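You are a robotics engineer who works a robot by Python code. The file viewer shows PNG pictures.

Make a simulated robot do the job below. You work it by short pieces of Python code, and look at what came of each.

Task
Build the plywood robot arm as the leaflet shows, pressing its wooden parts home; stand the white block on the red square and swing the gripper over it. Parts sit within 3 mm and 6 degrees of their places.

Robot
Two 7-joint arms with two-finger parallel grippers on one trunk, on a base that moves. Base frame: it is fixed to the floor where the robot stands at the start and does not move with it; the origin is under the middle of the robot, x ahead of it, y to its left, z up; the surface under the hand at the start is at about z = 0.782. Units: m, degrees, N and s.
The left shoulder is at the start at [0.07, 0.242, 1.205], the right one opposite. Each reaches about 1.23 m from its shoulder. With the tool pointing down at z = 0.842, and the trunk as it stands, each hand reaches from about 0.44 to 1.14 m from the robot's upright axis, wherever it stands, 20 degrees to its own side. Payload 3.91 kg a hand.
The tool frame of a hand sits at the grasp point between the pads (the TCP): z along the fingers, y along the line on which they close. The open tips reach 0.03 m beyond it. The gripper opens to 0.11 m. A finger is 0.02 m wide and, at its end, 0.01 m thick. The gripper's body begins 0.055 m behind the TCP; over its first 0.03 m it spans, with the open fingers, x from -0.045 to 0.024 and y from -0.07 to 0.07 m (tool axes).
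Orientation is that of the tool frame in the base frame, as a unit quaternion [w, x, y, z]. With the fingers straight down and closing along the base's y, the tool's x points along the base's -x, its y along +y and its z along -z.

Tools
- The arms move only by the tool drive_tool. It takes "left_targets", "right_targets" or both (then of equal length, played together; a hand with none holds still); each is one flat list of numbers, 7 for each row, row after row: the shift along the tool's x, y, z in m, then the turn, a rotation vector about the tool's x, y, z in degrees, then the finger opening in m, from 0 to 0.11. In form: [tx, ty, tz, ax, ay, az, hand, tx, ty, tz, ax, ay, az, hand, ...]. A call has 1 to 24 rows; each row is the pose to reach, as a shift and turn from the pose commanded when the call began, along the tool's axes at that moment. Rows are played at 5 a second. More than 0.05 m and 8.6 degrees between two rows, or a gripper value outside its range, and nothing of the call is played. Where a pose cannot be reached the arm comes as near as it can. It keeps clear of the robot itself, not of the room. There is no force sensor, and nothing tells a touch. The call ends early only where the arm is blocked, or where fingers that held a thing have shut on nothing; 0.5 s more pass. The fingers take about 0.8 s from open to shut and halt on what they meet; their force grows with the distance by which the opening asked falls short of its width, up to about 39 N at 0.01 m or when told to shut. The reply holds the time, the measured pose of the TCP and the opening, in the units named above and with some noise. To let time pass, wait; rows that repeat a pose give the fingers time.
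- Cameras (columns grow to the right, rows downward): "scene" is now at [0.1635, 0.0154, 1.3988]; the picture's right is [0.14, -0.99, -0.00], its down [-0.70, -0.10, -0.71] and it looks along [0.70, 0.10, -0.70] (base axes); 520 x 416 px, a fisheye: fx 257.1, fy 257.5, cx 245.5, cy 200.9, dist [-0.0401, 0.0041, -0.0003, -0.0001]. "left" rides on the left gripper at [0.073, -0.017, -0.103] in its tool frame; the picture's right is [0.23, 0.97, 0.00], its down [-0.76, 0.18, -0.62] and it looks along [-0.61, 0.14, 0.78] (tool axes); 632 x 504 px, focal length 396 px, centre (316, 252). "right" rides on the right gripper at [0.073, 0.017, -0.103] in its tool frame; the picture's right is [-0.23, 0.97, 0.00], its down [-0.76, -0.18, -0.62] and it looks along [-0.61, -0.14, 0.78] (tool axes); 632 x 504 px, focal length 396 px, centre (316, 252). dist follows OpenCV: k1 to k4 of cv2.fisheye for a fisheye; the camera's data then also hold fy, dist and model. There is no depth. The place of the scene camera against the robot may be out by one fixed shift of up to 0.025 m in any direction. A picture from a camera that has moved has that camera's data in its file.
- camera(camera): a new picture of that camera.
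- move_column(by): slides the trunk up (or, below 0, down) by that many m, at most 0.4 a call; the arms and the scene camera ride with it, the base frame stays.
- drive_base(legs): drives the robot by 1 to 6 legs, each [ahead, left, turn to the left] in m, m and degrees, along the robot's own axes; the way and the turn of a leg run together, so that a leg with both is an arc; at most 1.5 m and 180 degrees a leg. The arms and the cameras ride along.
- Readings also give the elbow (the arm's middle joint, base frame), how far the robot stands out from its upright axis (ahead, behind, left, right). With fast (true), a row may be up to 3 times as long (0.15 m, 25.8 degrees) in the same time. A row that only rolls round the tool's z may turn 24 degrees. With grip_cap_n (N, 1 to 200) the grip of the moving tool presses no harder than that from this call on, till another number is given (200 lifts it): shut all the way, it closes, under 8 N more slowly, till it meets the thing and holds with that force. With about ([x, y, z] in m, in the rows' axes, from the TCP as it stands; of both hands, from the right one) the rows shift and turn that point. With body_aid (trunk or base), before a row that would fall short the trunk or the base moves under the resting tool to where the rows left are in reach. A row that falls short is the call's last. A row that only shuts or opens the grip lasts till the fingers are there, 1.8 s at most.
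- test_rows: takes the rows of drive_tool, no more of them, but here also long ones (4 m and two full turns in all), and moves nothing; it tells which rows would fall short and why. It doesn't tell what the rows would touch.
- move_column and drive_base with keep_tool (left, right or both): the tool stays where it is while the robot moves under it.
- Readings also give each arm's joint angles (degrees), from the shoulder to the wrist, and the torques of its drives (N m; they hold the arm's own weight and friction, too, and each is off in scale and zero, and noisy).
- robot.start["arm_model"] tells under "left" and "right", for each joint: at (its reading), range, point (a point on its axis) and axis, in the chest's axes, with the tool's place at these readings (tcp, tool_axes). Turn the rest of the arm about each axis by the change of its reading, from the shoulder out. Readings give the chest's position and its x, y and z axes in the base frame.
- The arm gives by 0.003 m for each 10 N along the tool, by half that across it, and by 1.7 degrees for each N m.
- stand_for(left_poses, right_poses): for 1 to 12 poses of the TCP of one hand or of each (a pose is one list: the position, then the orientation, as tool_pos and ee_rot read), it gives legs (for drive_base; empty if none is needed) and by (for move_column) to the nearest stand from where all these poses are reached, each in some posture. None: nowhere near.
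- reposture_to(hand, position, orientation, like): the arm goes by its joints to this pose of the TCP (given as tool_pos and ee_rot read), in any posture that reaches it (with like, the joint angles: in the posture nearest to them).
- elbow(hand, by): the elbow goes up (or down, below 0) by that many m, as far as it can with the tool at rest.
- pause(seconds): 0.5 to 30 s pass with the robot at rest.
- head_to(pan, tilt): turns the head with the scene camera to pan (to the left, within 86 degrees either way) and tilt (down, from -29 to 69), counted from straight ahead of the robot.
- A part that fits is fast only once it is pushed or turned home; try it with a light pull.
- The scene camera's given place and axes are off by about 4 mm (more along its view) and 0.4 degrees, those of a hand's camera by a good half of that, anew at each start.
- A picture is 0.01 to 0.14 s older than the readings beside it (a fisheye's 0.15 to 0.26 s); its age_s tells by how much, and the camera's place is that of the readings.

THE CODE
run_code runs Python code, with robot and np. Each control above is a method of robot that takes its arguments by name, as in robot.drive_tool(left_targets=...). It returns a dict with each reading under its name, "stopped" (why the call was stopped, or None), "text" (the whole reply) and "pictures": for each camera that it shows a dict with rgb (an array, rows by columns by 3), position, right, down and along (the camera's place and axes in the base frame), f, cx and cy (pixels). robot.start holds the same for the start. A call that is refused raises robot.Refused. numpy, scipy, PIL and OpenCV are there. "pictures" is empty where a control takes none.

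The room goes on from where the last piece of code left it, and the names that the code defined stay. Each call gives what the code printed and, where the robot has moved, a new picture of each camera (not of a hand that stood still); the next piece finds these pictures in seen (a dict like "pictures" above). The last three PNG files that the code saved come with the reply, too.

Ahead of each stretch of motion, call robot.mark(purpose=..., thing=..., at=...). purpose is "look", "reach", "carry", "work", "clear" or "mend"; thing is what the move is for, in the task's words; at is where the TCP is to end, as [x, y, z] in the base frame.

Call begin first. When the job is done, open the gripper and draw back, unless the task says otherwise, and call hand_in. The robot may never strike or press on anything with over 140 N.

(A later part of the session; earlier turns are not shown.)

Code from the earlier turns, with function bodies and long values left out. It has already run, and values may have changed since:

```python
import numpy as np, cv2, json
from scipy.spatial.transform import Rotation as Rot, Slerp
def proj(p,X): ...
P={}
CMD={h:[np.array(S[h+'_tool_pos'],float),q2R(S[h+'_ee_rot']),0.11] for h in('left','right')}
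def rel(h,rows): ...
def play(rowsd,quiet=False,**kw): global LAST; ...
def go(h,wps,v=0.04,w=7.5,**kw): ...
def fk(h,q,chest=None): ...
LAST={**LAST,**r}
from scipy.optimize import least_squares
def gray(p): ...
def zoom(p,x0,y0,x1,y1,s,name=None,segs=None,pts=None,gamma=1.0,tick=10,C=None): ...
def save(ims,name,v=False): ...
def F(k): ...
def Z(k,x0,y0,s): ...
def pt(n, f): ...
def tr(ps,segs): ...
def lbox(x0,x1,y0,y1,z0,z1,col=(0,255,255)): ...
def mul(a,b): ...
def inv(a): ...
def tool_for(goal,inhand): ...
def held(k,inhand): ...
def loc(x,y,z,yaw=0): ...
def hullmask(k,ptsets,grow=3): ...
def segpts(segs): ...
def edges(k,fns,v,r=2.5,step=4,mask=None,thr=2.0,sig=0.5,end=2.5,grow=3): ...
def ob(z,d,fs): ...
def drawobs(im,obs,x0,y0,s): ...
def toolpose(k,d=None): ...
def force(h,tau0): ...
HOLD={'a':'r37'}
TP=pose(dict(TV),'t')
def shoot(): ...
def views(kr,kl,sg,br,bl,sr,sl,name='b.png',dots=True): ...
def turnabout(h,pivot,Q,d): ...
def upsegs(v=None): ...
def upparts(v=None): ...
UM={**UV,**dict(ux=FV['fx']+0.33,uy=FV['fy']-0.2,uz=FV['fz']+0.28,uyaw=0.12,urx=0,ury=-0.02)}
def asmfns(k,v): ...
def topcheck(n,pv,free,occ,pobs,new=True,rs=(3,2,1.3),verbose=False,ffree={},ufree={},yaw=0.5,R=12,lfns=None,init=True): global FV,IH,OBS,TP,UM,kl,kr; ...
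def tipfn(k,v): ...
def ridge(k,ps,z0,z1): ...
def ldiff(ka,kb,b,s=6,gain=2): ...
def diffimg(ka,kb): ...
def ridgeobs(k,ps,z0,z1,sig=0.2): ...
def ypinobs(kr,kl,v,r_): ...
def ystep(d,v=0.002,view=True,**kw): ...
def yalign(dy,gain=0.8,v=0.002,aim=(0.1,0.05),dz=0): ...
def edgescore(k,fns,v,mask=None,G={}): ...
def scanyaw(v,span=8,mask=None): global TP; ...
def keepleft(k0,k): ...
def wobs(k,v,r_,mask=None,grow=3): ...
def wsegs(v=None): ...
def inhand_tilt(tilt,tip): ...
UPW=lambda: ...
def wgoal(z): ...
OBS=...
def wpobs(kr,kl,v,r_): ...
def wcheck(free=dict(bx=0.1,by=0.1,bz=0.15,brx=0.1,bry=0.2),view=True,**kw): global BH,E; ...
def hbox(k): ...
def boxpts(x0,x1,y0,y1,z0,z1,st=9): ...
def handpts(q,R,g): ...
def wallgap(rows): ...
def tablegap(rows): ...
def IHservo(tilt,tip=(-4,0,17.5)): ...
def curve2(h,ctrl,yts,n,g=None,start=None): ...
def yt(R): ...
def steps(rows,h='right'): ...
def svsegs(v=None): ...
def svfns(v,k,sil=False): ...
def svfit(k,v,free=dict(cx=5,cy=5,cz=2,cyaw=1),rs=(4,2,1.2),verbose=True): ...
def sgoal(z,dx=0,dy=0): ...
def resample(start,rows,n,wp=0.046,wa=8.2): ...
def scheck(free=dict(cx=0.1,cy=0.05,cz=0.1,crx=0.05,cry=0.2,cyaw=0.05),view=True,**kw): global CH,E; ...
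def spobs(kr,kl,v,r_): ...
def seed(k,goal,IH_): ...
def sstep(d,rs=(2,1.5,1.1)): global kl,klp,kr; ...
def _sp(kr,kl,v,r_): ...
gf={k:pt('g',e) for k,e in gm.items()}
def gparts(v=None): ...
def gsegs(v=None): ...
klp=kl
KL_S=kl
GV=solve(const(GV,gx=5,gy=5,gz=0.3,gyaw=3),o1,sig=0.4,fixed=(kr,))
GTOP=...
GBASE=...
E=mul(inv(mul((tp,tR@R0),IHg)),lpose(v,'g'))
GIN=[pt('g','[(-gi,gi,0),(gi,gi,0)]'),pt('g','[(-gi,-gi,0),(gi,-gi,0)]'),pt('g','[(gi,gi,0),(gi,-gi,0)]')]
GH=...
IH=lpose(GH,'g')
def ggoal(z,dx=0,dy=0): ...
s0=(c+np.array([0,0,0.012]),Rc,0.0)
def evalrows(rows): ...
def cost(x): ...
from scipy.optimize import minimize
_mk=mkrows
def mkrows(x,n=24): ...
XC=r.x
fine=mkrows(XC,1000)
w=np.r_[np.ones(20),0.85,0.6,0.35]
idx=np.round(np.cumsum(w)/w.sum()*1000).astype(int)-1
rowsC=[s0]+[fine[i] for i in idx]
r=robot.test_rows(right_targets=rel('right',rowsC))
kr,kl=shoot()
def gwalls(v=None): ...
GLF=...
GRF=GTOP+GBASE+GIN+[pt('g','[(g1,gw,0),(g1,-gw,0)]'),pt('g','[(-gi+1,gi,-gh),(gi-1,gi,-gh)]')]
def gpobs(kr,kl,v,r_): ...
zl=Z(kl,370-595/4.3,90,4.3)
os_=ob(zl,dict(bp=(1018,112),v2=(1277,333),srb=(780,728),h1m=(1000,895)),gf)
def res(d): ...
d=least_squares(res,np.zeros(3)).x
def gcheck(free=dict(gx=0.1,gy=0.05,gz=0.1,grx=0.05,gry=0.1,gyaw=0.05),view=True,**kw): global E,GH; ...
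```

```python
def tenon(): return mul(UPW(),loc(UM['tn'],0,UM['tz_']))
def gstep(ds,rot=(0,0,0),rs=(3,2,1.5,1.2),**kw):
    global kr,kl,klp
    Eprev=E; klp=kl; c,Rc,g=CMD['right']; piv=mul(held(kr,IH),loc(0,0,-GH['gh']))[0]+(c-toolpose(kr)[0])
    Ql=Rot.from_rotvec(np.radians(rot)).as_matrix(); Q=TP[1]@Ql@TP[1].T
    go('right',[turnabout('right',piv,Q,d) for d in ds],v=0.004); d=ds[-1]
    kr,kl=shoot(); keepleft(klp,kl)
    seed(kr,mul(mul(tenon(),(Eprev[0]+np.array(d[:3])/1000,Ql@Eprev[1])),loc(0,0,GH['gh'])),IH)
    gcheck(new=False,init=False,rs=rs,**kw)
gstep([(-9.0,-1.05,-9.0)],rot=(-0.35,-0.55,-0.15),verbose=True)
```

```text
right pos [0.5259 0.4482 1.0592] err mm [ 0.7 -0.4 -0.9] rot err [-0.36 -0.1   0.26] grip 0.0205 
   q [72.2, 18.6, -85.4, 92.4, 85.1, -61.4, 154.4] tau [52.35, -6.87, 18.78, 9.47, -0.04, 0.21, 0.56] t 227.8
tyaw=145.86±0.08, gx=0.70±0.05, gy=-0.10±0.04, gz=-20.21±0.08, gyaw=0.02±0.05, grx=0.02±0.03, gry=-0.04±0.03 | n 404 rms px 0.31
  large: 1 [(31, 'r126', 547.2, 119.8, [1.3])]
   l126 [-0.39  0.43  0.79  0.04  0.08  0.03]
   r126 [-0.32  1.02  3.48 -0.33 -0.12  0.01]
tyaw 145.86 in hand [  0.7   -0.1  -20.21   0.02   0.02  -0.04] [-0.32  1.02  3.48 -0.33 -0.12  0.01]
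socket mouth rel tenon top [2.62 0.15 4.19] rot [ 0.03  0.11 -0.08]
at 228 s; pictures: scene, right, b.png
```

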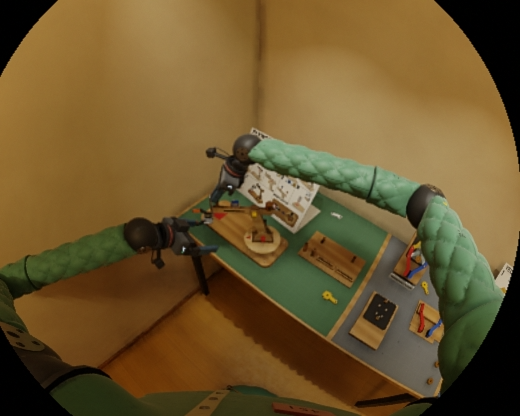

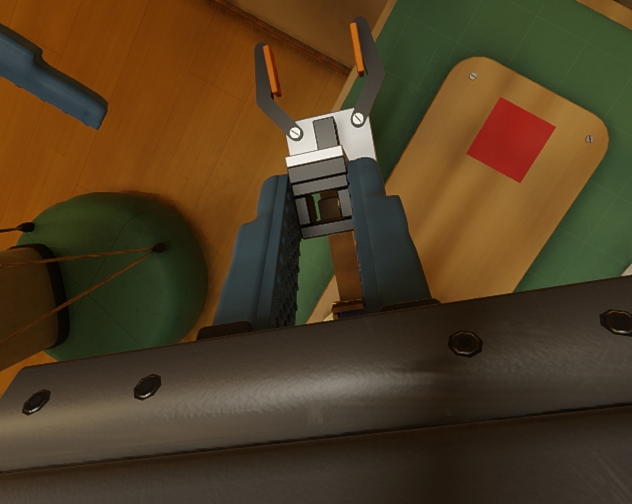

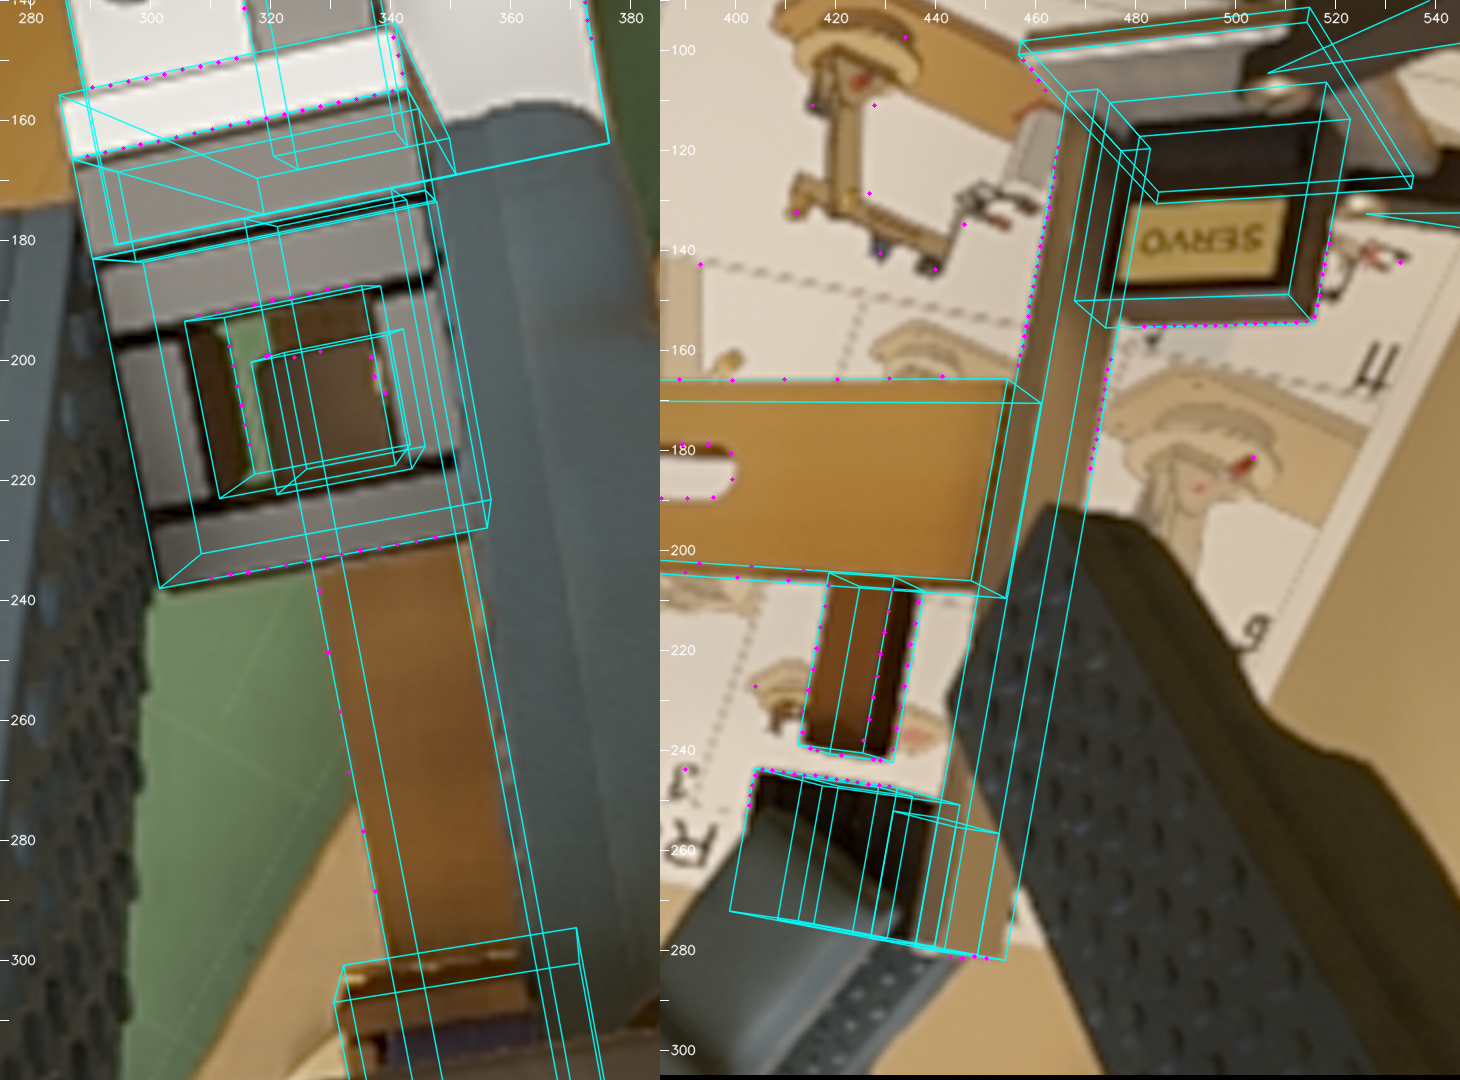

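```python
TNF=[pt('u','[(tn-ta+2,tb,tz_),(tn+ta-1,tb,tz_)]')]
_gp=gpobs
def gpobs(kr,kl,v,r_):
    o=edges(kr,GRF[:-1],dict(v),r=min(r_,1.5),step=3,thr=8,sig=0.35,grow=2)
    return o+edges(kl,GLF,dict(v),r=r_+0.3,step=2,end=1.5,thr=8,sig=0.3,mask=hullmask(kl,[segpts(tr(UPW(),s_)) for s_ in upparts()[:2]],3))
gstep([(-2.35,-0.15,-2.9)],rs=(2,1.5,1.2),verbose=True,view=False)
def holeview():
    sg=tr(held(kr,IH),lbox(-GH['gi'],GH['gi'],-GH['gi'],GH['gi'],-GH['gh'],0))+tr(tenon(),lbox(-UM['ta'],UM['ta'],-UM['tb'],UM['tb'],-0.01,0,(255,255,0)))
    save([zoom(kr,300,180,350,230,12,segs=sg,gamma=0.45),zoom(kr,300,180,350,230,12,gamma=0.45),drawobs(zoom(kl,390,195,470,285,7,segs=tr(held(kr,IH),gsegs(GH))+tr(UPW(),upsegs()),gamma=0.6),[o for o in OBS if o[0]==kl],390,195,7)],'b.png')
holeview()
```

```text
right pos [0.5273 0.447  1.0564] err mm [ 0.1 -0.4 -0.8] rot err [-0.36  0.02  0.17] grip 0.0205 
   q [72.0, 18.8, -85.4, 92.3, 85.1, -61.3, 154.1] tau [52.67, -6.5, 18.79, 9.35, 0.0, 0.34, 0.65] t 228.3
tyaw=145.79±0.09, gx=0.72±0.05, gy=-0.14±0.04, gz=-20.23±0.08, gyaw=-0.00±0.05, grx=-0.00±0.03, gry=-0.04±0.03 | n 375 rms px 0.32
   l127 [-0.45  0.46  0.9   0.02  0.09  0.03]
   r127 [ 0.21  1.66  3.2  -0.41 -0.1  -0.12]
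tyaw 145.79 in hand [  0.72  -0.14 -20.23  -0.    -0.    -0.04] [ 0.21  1.66  3.2  -0.41 -0.1  -0.12]
socket mouth rel tenon top [ 0.2  -0.2   0.61] rot [ 0.09  0.13 -0.15]
at 228 s; pictures: scene, right, b.png
```

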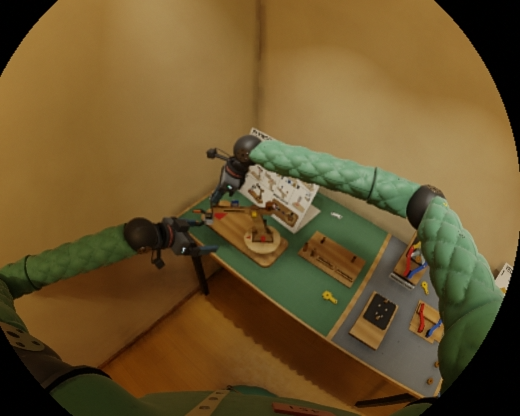

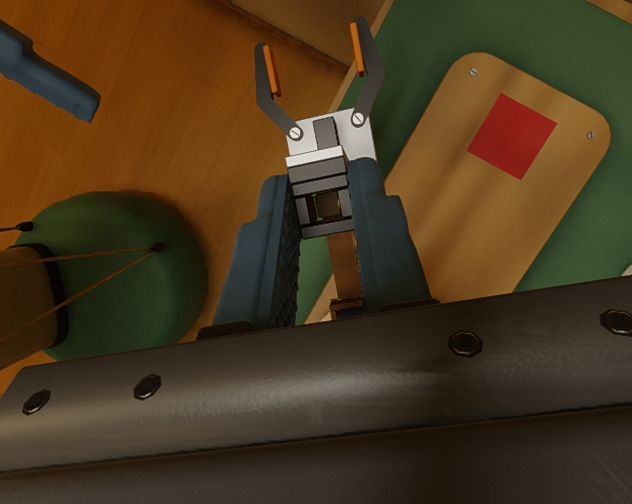

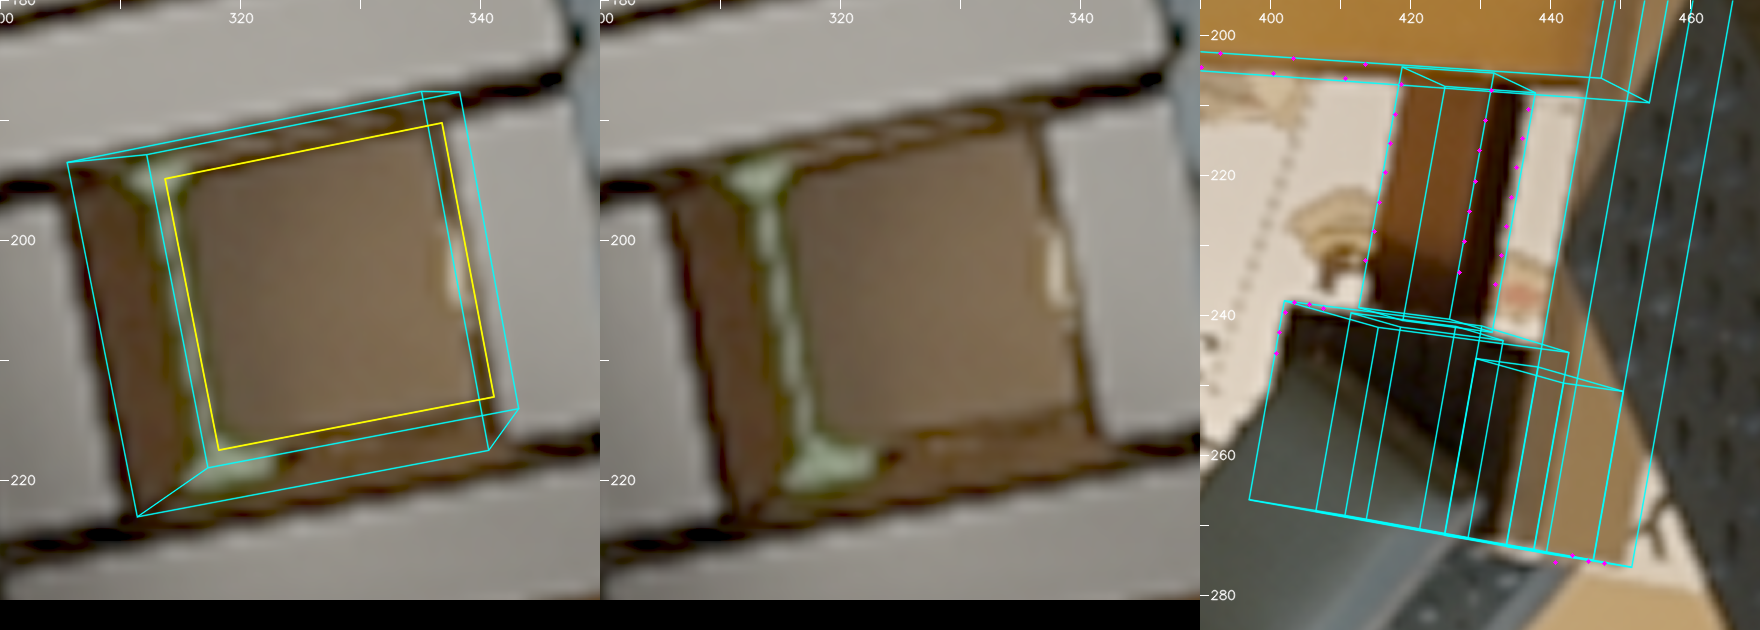

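```python
gstep([(0,0.05,-1.5),(0,0.1,-4.5)],rs=(2,1.5,1.2),view=False); holeview()
```

```text
right pos [0.5273 0.4485 1.0532] err mm [0.2 1.2 0.5] rot err [-0.36  0.02  0.17] grip 0.0205 
   q [71.7, 18.7, -85.5, 92.1, 84.9, -61.1, 154.0] tau [53.49, -7.32, 18.66, 9.51, -0.17, 0.11, 0.58] t 229.1
tyaw 145.83 in hand [  0.75  -0.17 -20.24  -0.03  -0.02  -0.06] [ 0.15  1.64  4.88 -0.34  0.08 -0.36]
socket mouth rel tenon top [ 0.06 -0.02 -1.68] rot [ 0.27 -0.11 -0.5 ]
at 229 s; pictures: scene, right, b.png
```

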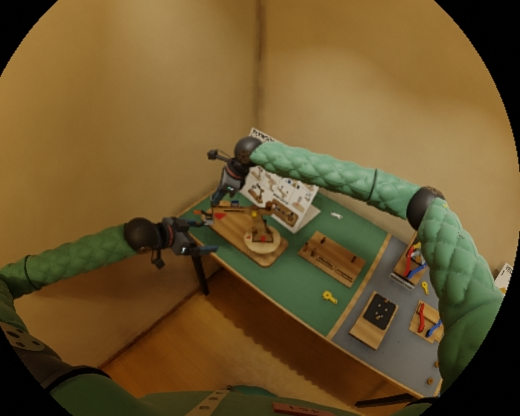

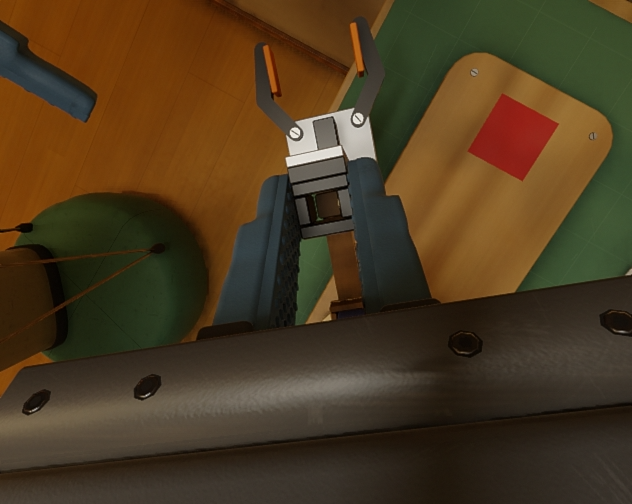

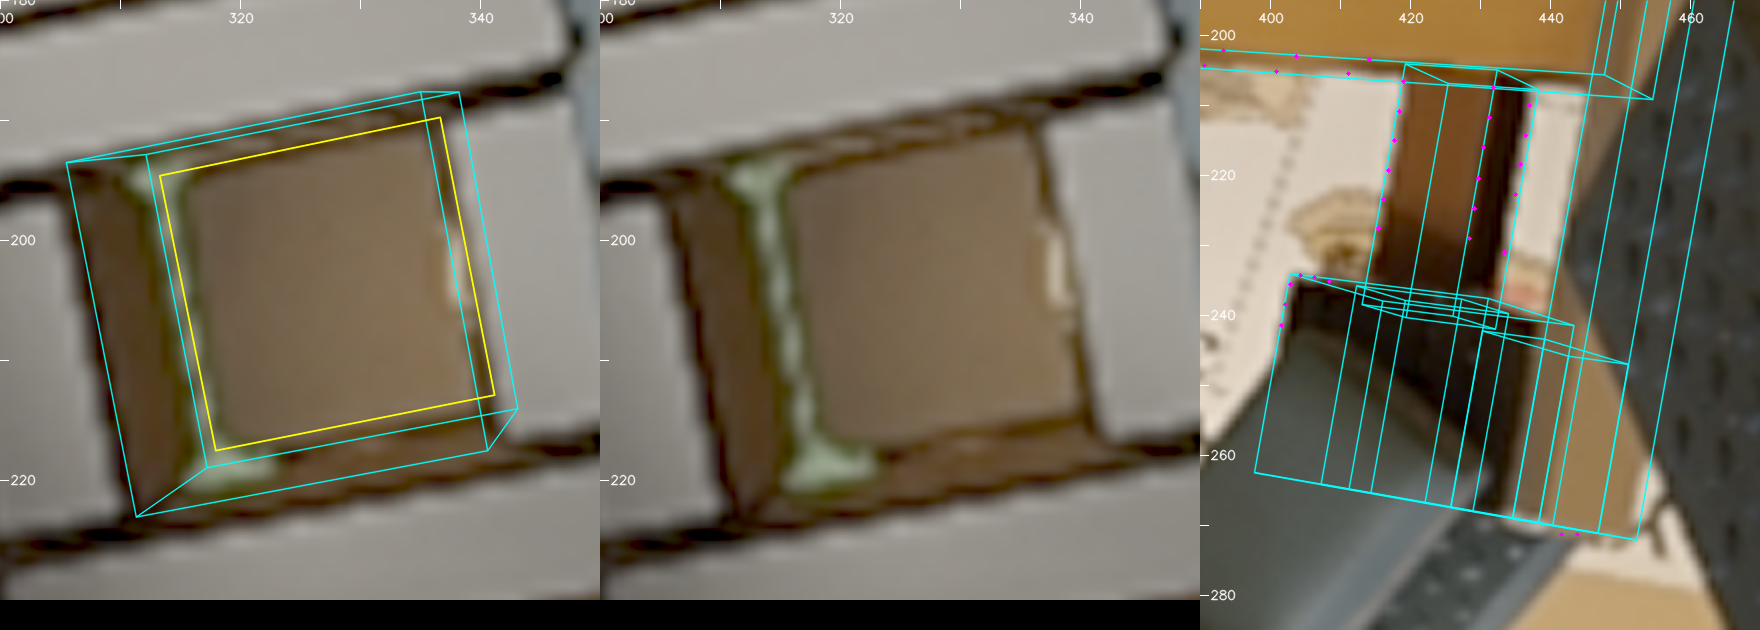

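```python
def ldiff2(ka,kb,b,s=6,gain=2,boxes=((0,60,500,632),(0,60,130,230),(70,150,325,440),(225,262,270,325))):
    A_,B_=P[ka]['rgb'].astype(np.float32),P[kb]['rgb'].astype(np.float32)
    m=np.zeros((504,632),np.uint8)
    for y0,y1,x0,x1 in boxes: m[y0:y1,x0:x1]=1
    m[40:100,305:355]=0
    W_=np.eye(2,3,dtype=np.float32); _,W_=cv2.findTransformECC(gray(P[ka]),gray(P[kb]),W_,cv2.MOTION_EUCLIDEAN,(3,50,1e-5),m,3); print(np.round(W_,4).tolist())
    B2=cv2.warpAffine(B_,W_,(632,504),flags=cv2.INTER_CUBIC|cv2.WARP_INVERSE_MAP)
    g=np.median(A_[m>0]/np.maximum(B2[m>0],1),0); B2=B2*g
    return [zoom(dict(rgb=x),*b,s,gamma=g_) for x,g_ in((A_,0.6),(B2,0.6),(128+gain*(B2-A_),1))]
a=ldiff2(klp,kl,(225,0,545,300),3,4); b=ldiff2(KL_S,kl,(225,0,545,300),2.9,4)
save([a[2],b[2]],'a.png')
```

```text
[[1.0, 0.0005000000237487257, 0.037300001829862595], [-0.0005000000237487257, 1.0, 0.006500000134110451]]
[[1.0, 0.0005000000237487257, -0.43959999084472656], [-0.0005000000237487257, 1.0, 0.24729999899864197]]
at 229 s; pictures: a.png
```

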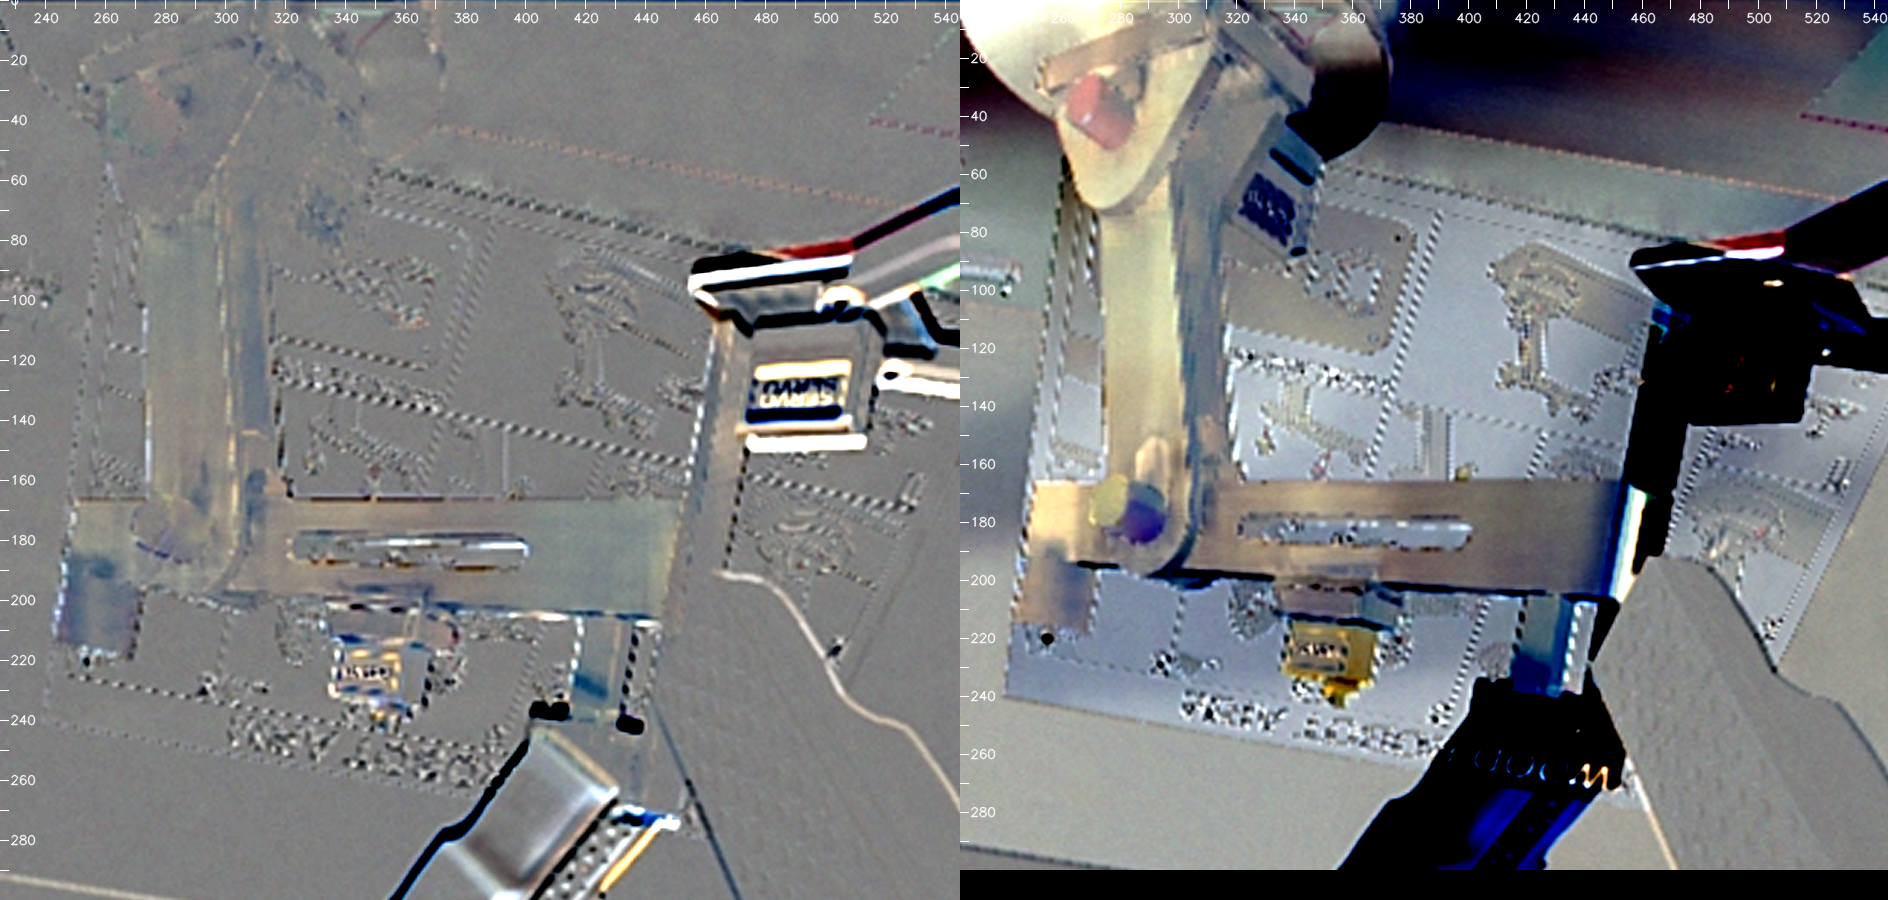

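```python
def avgread(n=12):
    R_=[robot.camera(camera='right') for _ in range(n)]
    if 'right_joint torques' not in R_[0]: print(list(R_[0])); return None
    return {k:np.mean([r[k] for r in R_],0) for k in ('right_joint torques','right_tool_pos','right_joint angles')},np.std([r['right_joint torques'] for r in R_],0),R_[-1]['t']
print(avgread())
for q in ([73.0,17.6,-85.4,92.0,85.6,-62.2,155.3],[72.2,18.6,-85.4,92.4,85.1,-61.4,154.4],[72.0,18.8,-85.4,92.3,85.1,-61.3,154.1],[71.7,18.7,-85.5,92.1,84.9,-61.1,154.0]): print(np.round(TP[1].T@(fk('right',q)[0]-TP[0])*1000,1))
TAU0=np.array([52.8,-6.9,18.85,9.37,0.03,0.24,0.58]); force('right',TAU0)
t,R,pts,axs=fk('right',LAST['right_joint angles']); print('torque per N down',np.round(np.cross(axs,t-pts)@[0,0,-1],3))
klp2=kl; Eprev=E; kr,kl=shoot(); keepleft(klp2,kl); seed(kr,mul(mul(tenon(),Eprev),loc(0,0,GH['gh'])),IH); gcheck(new=False,init=False,rs=(2,1.5,1.2),view=False); holeview()
```

```text
['stopped', 'text', 'taken', 'pictures']
None
[163.7   9.6 231.8]
[153.9   9.4 222.3]
[151.1   8.3 219.4]
[151.8   8.6 214.6]
force by hand (turntable axes) [-0.5 -0.4 -0.2]
torque per N down [-0.673  0.131 -0.597 -0.174 -0.035 -0.087 -0.   ]
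tyaw 145.83 in hand [  0.77  -0.17 -20.28  -0.04  -0.01  -0.07] [ 0.16  1.32  4.96 -0.24  0.07 -0.26]
socket mouth rel tenon top [-0.01  0.02 -1.67] rot [ 0.2  -0.16 -0.41]
at 229 s; pictures: b.png
```

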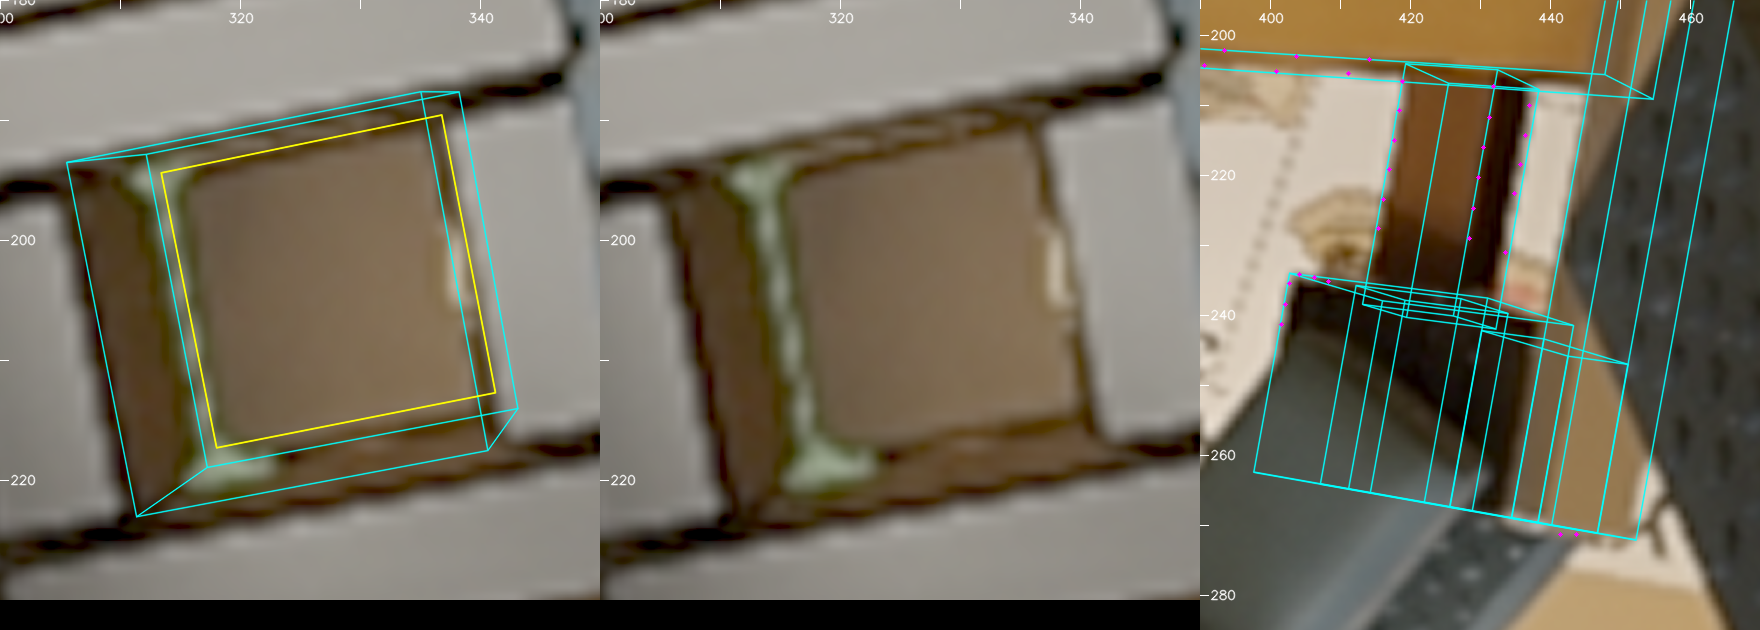

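```python
def track(ka,kb,b):
    x0,y0,x1,y1=b; A_=gray(P[ka])[y0:y1,x0:x1]; B_=gray(P[kb]); W_=np.array([[1,0,x0],[0,1,y0]],np.float32)
    try: cc,W_=cv2.findTransformECC(A_,B_,W_,cv2.MOTION_TRANSLATION,(3,80,1e-6),None,3)
    except Exception as e: return None
    return np.round(W_[:,2]-[x0,y0],2).tolist()
PATCH=dict(servo=(336,210,372,246),weight=(242,160,298,220),redpin=(255,15,310,70),red=(510,3,612,52),leaf1=(325,75,390,140),leaf2=(400,80,450,150),rack=(140,10,225,60),finger=(470,188,500,205))
for ka,kb in (('l125','l126'),('l126','l127'),('l127','l128'),('l127','l129')):
    print(ka,kb,{n:[round(x,2) for x in track(ka,kb,b)] for n,b in PATCH.items()})
print('label',track('l127','l129',(472,120,512,148)))
```

```text
l125 l126 {'servo': [-0.27, 0.07], 'weight': [-0.25, 0.13], 'redpin': [-0.2, 0.16], 'red': [-0.52, 0.24], 'leaf1': [-0.16, 0.11], 'leaf2': [-0.15, 0.15], 'rack': [-0.13, 0.1], 'finger': [2.4, 3.28]}
l126 l127 {'servo': [0.08, 0.05], 'weight': [0.07, 0.09], 'redpin': [0.07, 0.14], 'red': [-0.02, 0.1], 'leaf1': [0.07, 0.07], 'leaf2': [0.03, 0.07], 'rack': [0.09, 0.07], 'finger': [0.1, 0.05]}
l127 l128 {'servo': [0.4, -0.35], 'weight': [0.28, -0.18], 'redpin': [0.18, -0.14], 'red': [-0.02, -0.2], 'leaf1': [0.11, -0.15], 'leaf2': [0.06, -0.16], 'rack': [0.13, -0.15], 'finger': [0.03, -0.02]}
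l127 l129 {'servo': [0.4, -0.35], 'weight': [0.28, -0.2], 'redpin': [0.18, -0.14], 'red': [-0.01, -0.19], 'leaf1': [0.1, -0.14], 'leaf2': [0.06, -0.16], 'rack': [0.11, -0.15], 'finger': [0.01, -0.0]}
label [1.28, -4.1]
at 229 s; pictures: none, as the robot has not moved
```

```python
print('label 126->127',track('l126','l127',(474,126,514,154)),'125->126 (approx)')
def rect(k,z,ps,half=9,s=30):
    g=np.linspace(-half,half,int(2*half*s)); X=np.array([[(-a,-b,z) for b in g] for a in g]).reshape(-1,3)/1000
    uv=proj(F(k),ps[0]+X@ps[1].T).reshape(len(g),len(g),2).astype(np.float32)
    return cv2.remap(np.asarray(P[k]['rgb'],np.float32),uv[...,0],uv[...,1],cv2.INTER_CUBIC),g
ims=[]
for k in ('r124','r125','r127','r129'):
    im,g=rect(k,-GH['gh'],held(k,IH),9,25)
    row=im[(g>-3)&(g<3)].mean(0); lin=(np.clip(row,0,255)/255)**2.2
    print(k,'y:',[(round(-a,1),int(1000*l[1])) for a,l in zip(g[50:150:6],lin[50:150:6])])
    v=np.ascontiguousarray((255*(np.clip(im,0,255)/255)**0.45).astype(np.uint8))
    for a in (-6,-5,5,6):
        i=int((a+9)*25); cv2.line(v,(i,0),(i,25),(0,255,255),1); cv2.line(v,(0,i),(25,i),(0,255,255),1); cv2.line(v,(i,425),(i,450),(0,255,255),1); cv2.line(v,(425,i),(450,i),(0,255,255),1)
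    ims.append(v)
save(ims,'a.png')
```

```text
label 126->127 None 125->126 (approx)
r124 y: [(np.float64(7.0), 6), (np.float64(6.8), 7), (np.float64(6.5), 7), (np.float64(6.3), 7), (np.float64(6.0), 7), (np.float64(5.8), 8), (np.float64(5.6), 8), (np.float64(5.3), 9), (np.float64(5.1), 9), (np.float64(4.8), 9), (np.float64(4.6), 8), (np.float64(4.3), 8), (np.float64(4.1), 8), (np.float64(3.9), 8), (np.float64(3.6), 8), (np.float64(3.4), 8), (np.float64(3.1), 8)]
r125 y: [(np.float64(7.0), 3), (np.float64(6.8), 3), (np.float64(6.5), 3), (np.float64(6.3), 3), (np.float64(6.0), 3), (np.float64(5.8), 4), (np.float64(5.6), 13), (np.float64(5.3), 46), (np.float64(5.1), 100), (np.float64(4.8), 123), (np.float64(4.6), 117), (np.float64(4.3), 113), (np.float64(4.1), 112), (np.float64(3.9), 112), (np.float64(3.6), 111), (np.float64(3.4), 111), (np.float64(3.1), 111)]
r127 y: [(np.float64(7.0), 0), (np.float64(6.8), 0), (np.float64(6.5), 0), (np.float64(6.3), 0), (np.float64(6.0), 0), (np.float64(5.8), 1), (np.float64(5.6), 4), (np.float64(5.3), 18), (np.float64(5.1), 26), (np.float64(4.8), 11), (np.float64(4.6), 3), (np.float64(4.3), 3), (np.float64(4.1), 4), (np.float64(3.9), 4), (np.float64(3.6), 4), (np.float64(3.4), 5), (np.float64(3.1), 5)]
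r129 y: [(np.float64(7.0), 0), (np.float64(6.8), 0), (np.float64(6.5), 0), (np.float64(6.3), 0), (np.float64(6.0), 0), (np.float64(5.8), 1), (np.float64(5.6), 3), (np.float64(5.3), 17), (np.float64(5.1), 29), (np.float64(4.8), 14), (np.float64(4.6), 4), (np.float64(4.3), 3), (np.float64(4.1), 5), (np.float64(3.9), 6), (np.float64(3.6), 6), (np.float64(3.4), 6), (np.float64(3.1), 6)]
at 229 s; pictures: a.png
```

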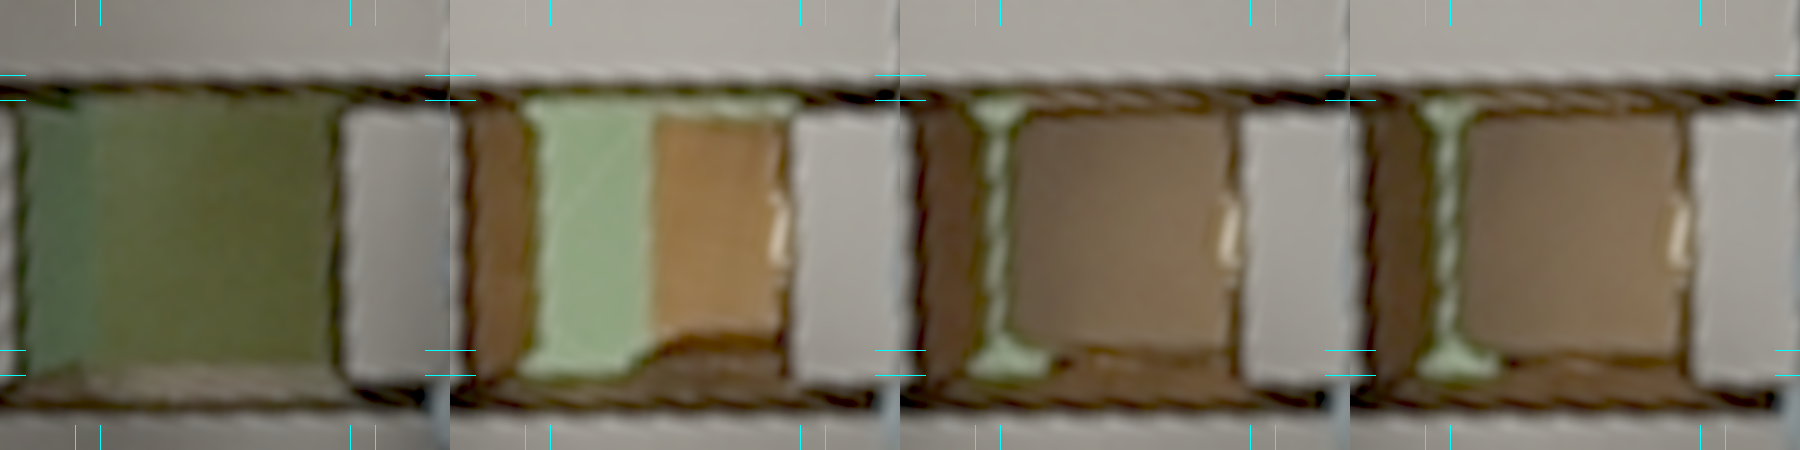

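```python
def armshift(ka='l127'):
    t={n:np.array(track(ka,kl,PATCH[n])) for n in ('servo','weight','redpin','leaf1')}
    print('arm shift px rel red pin: servo',np.round(t['servo']-t['redpin'],2),'weight',np.round(t['weight']-t['redpin'],2),'redpin-leaf',np.round(t['redpin']-t['leaf1'],2))
gstep([(-0.1,0.0,-1.3)],rs=(2,1.5,1.2),view=False); holeview(); armshift(); force('right',TAU0)
```

```text
right pos [0.5277 0.4462 1.0518] err mm [ 0.5 -1.1  0.4] rot err [-0.36 -0.1   0.26] grip 0.0205 
   q [71.6, 18.7, -85.5, 92.1, 84.8, -61.1, 153.9] tau [53.01, -6.45, 19.1, 10.14, -0.18, 0.21, 0.61] t 229.4
tyaw 145.80 in hand [  0.78  -0.18 -20.29  -0.06  -0.01  -0.07] [ 1.77 -0.71  3.86 -0.33  0.08 -0.41]
socket mouth rel tenon top [-0.35 -0.7  -3.16] rot [ 0.27 -0.14 -0.47]
arm shift px rel red pin: servo [0.07 0.27] weight [-0.05  0.1 ] redpin-leaf [-0.09 -0.11]
force by hand (turntable axes) [-0.5 -0.5  0.2]
at 229 s; pictures: scene, b.png
```

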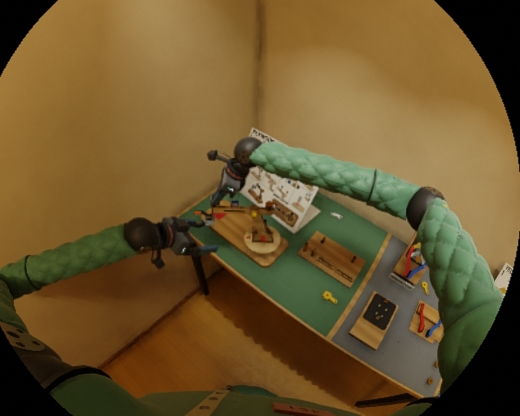

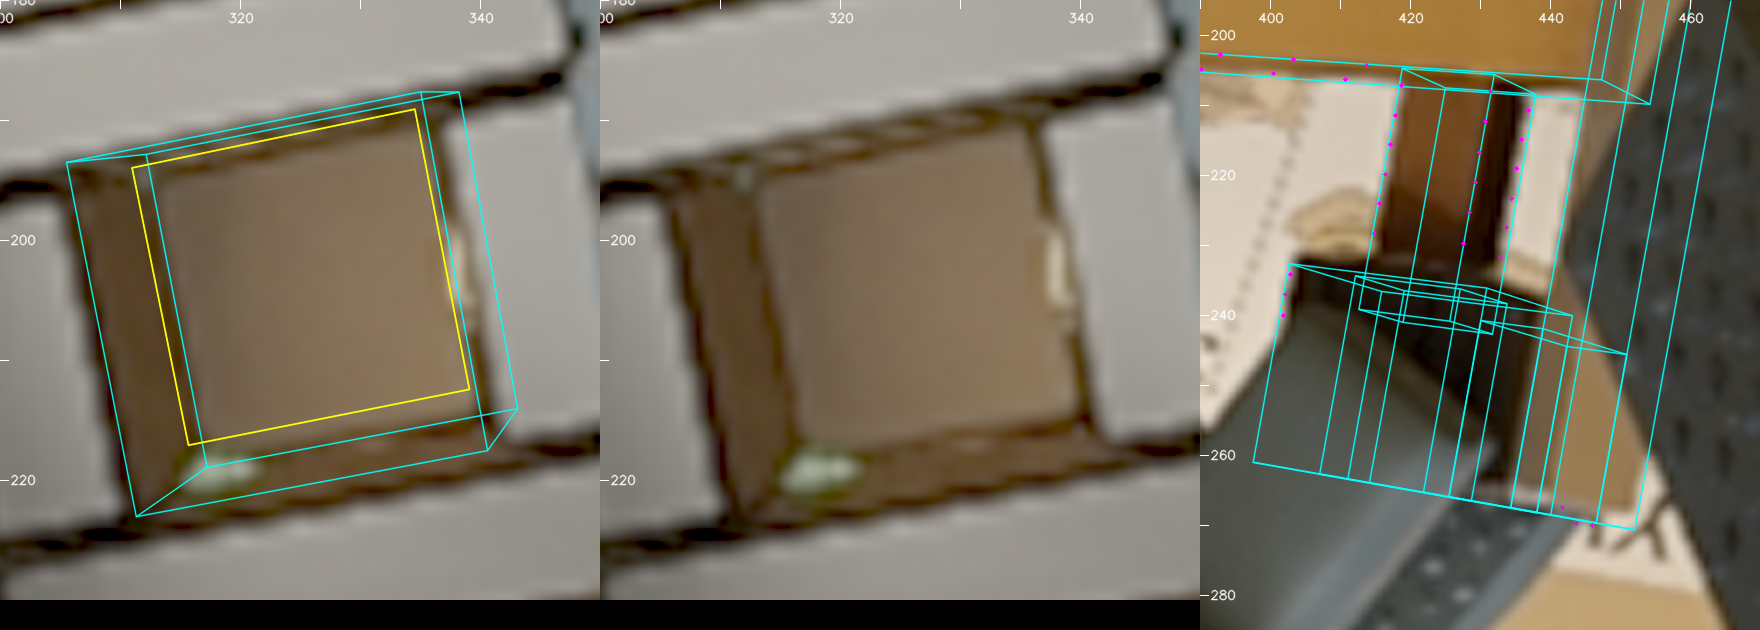

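```python
a=ldiff2('l127',kl,(225,0,475,260),3.7,5); b=ldiff2('l126','l127',(225,0,475,260),3.7,5)
save([a[2],b[2]],'a.png')
PATCH.update(ypin=(266,160,300,192),slot=(316,172,345,193),plate=(262,40,312,72),bservo=(318,50,352,92),tt=(222,0,262,45))
for ka in ('l125','l127'): print(ka,kl,{n:[round(x,2) for x in track(ka,kl,b)] for n,b in PATCH.items()})
```

```text
[[1.0, 0.004399999976158142, -0.5931000113487244], [-0.004399999976158142, 1.0, 1.2835999727249146]]
[[1.0, -9.999999747378752e-05, 0.0674000009894371], [9.999999747378752e-05, 1.0, 0.024299999698996544]]
l125 l130 {'servo': [-0.26, 0.29], 'weight': [-0.36, 0.23], 'redpin': [-0.27, 0.13], 'red': [-0.36, 0.22], 'leaf1': [-0.16, 0.18], 'leaf2': [-0.1, 0.19], 'rack': [-0.19, 0.07], 'finger': [2.43, 3.34], 'ypin': [-0.53, 0.35], 'slot': [-0.13, 0.31], 'plate': [-0.19, 0.08], 'bservo': [-0.19, 0.12], 'tt': [-0.28, 0.03]}
l127 l130 {'servo': [-0.08, 0.15], 'weight': [-0.2, -0.02], 'redpin': [-0.15, -0.12], 'red': [0.11, -0.11], 'leaf1': [-0.06, -0.01], 'leaf2': [0.02, 0.02], 'rack': [-0.19, -0.16], 'finger': [0.09, 0.02], 'ypin': [-0.29, 0.02], 'slot': [-0.03, 0.11], 'plate': [-0.05, -0.17], 'bservo': [-0.09, -0.07], 'tt': [-0.17, -0.11]}
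at 229 s; pictures: a.png
```

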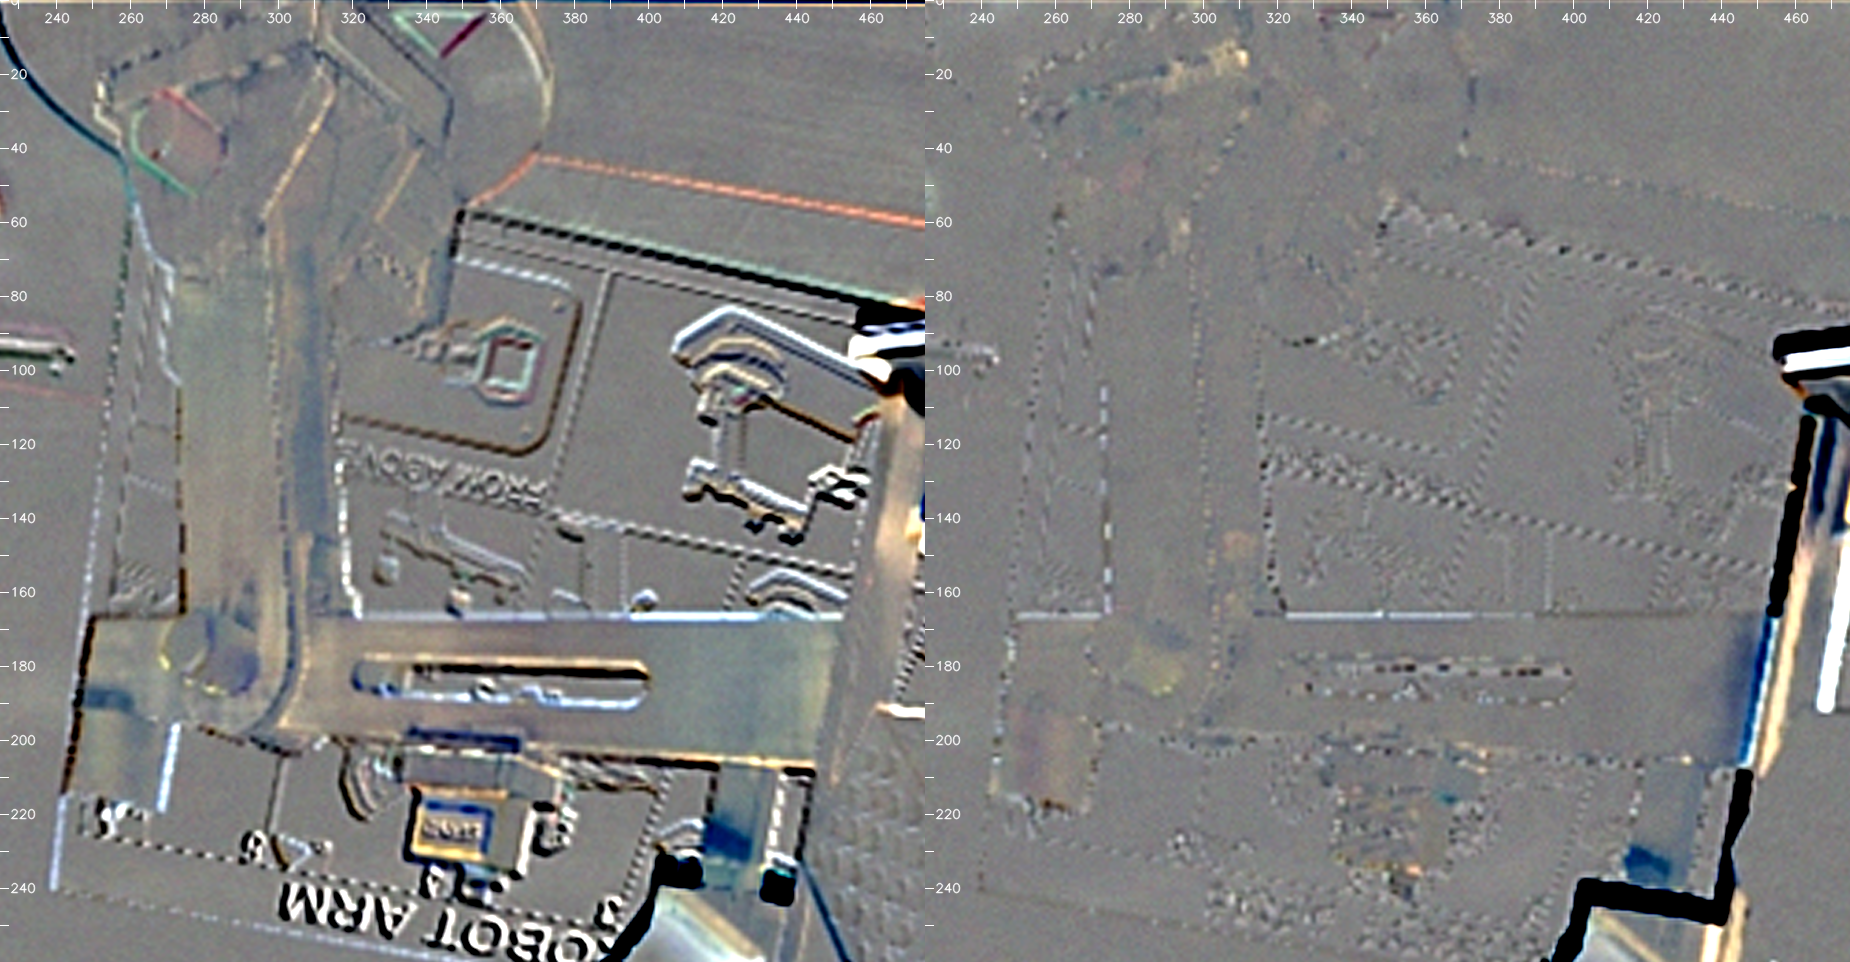

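```python
PATCH.pop('red'); PATCH.pop('finger')
P[kr]['delta'][2]-=1.1; gcheck(new=False,init=False,rs=(1.5,1.2,1.2),view=False)
gstep([(0.1,0.15,-2.5),(0.15,0.3,-8.0)],rs=(3,2,1.5,1.2),view=False); holeview(); armshift('l125'); force('right',TAU0)
```

```text
tyaw 145.83 in hand [  0.78  -0.18 -20.31  -0.08  -0.01  -0.07] [ 0.94 -0.48  2.45 -0.43 -0.11 -0.42]
socket mouth rel tenon top [-0.15 -0.54 -4.59] rot [ 0.26  0.08 -0.52]
right pos [0.5279 0.4466 1.043 ] err mm [ 1.  -0.5 -0.4] rot err [-0.26 -0.13  0.23] grip 0.0205 
   q [71.1, 18.6, -85.7, 91.8, 84.4, -60.8, 153.7] tau [52.36, -6.62, 18.39, 9.94, -0.15, 0.31, 0.68] t 230.4
tyaw 145.77 in hand [  0.79  -0.19 -20.32  -0.09  -0.01  -0.07] [ 1.03  1.45  3.01 -0.44 -0.06 -0.41]
socket mouth rel tenon top [  0.25   0.1  -12.75] rot [ 0.22  0.06 -0.5 ]
arm shift px rel red pin: servo [0.06 0.06] weight [-0.11  0.04] redpin-leaf [ 0.05 -0.04]
force by hand (turntable axes) [ 0.5 -0.7 -1. ]
at 230 s; pictures: scene, right, b.png
```

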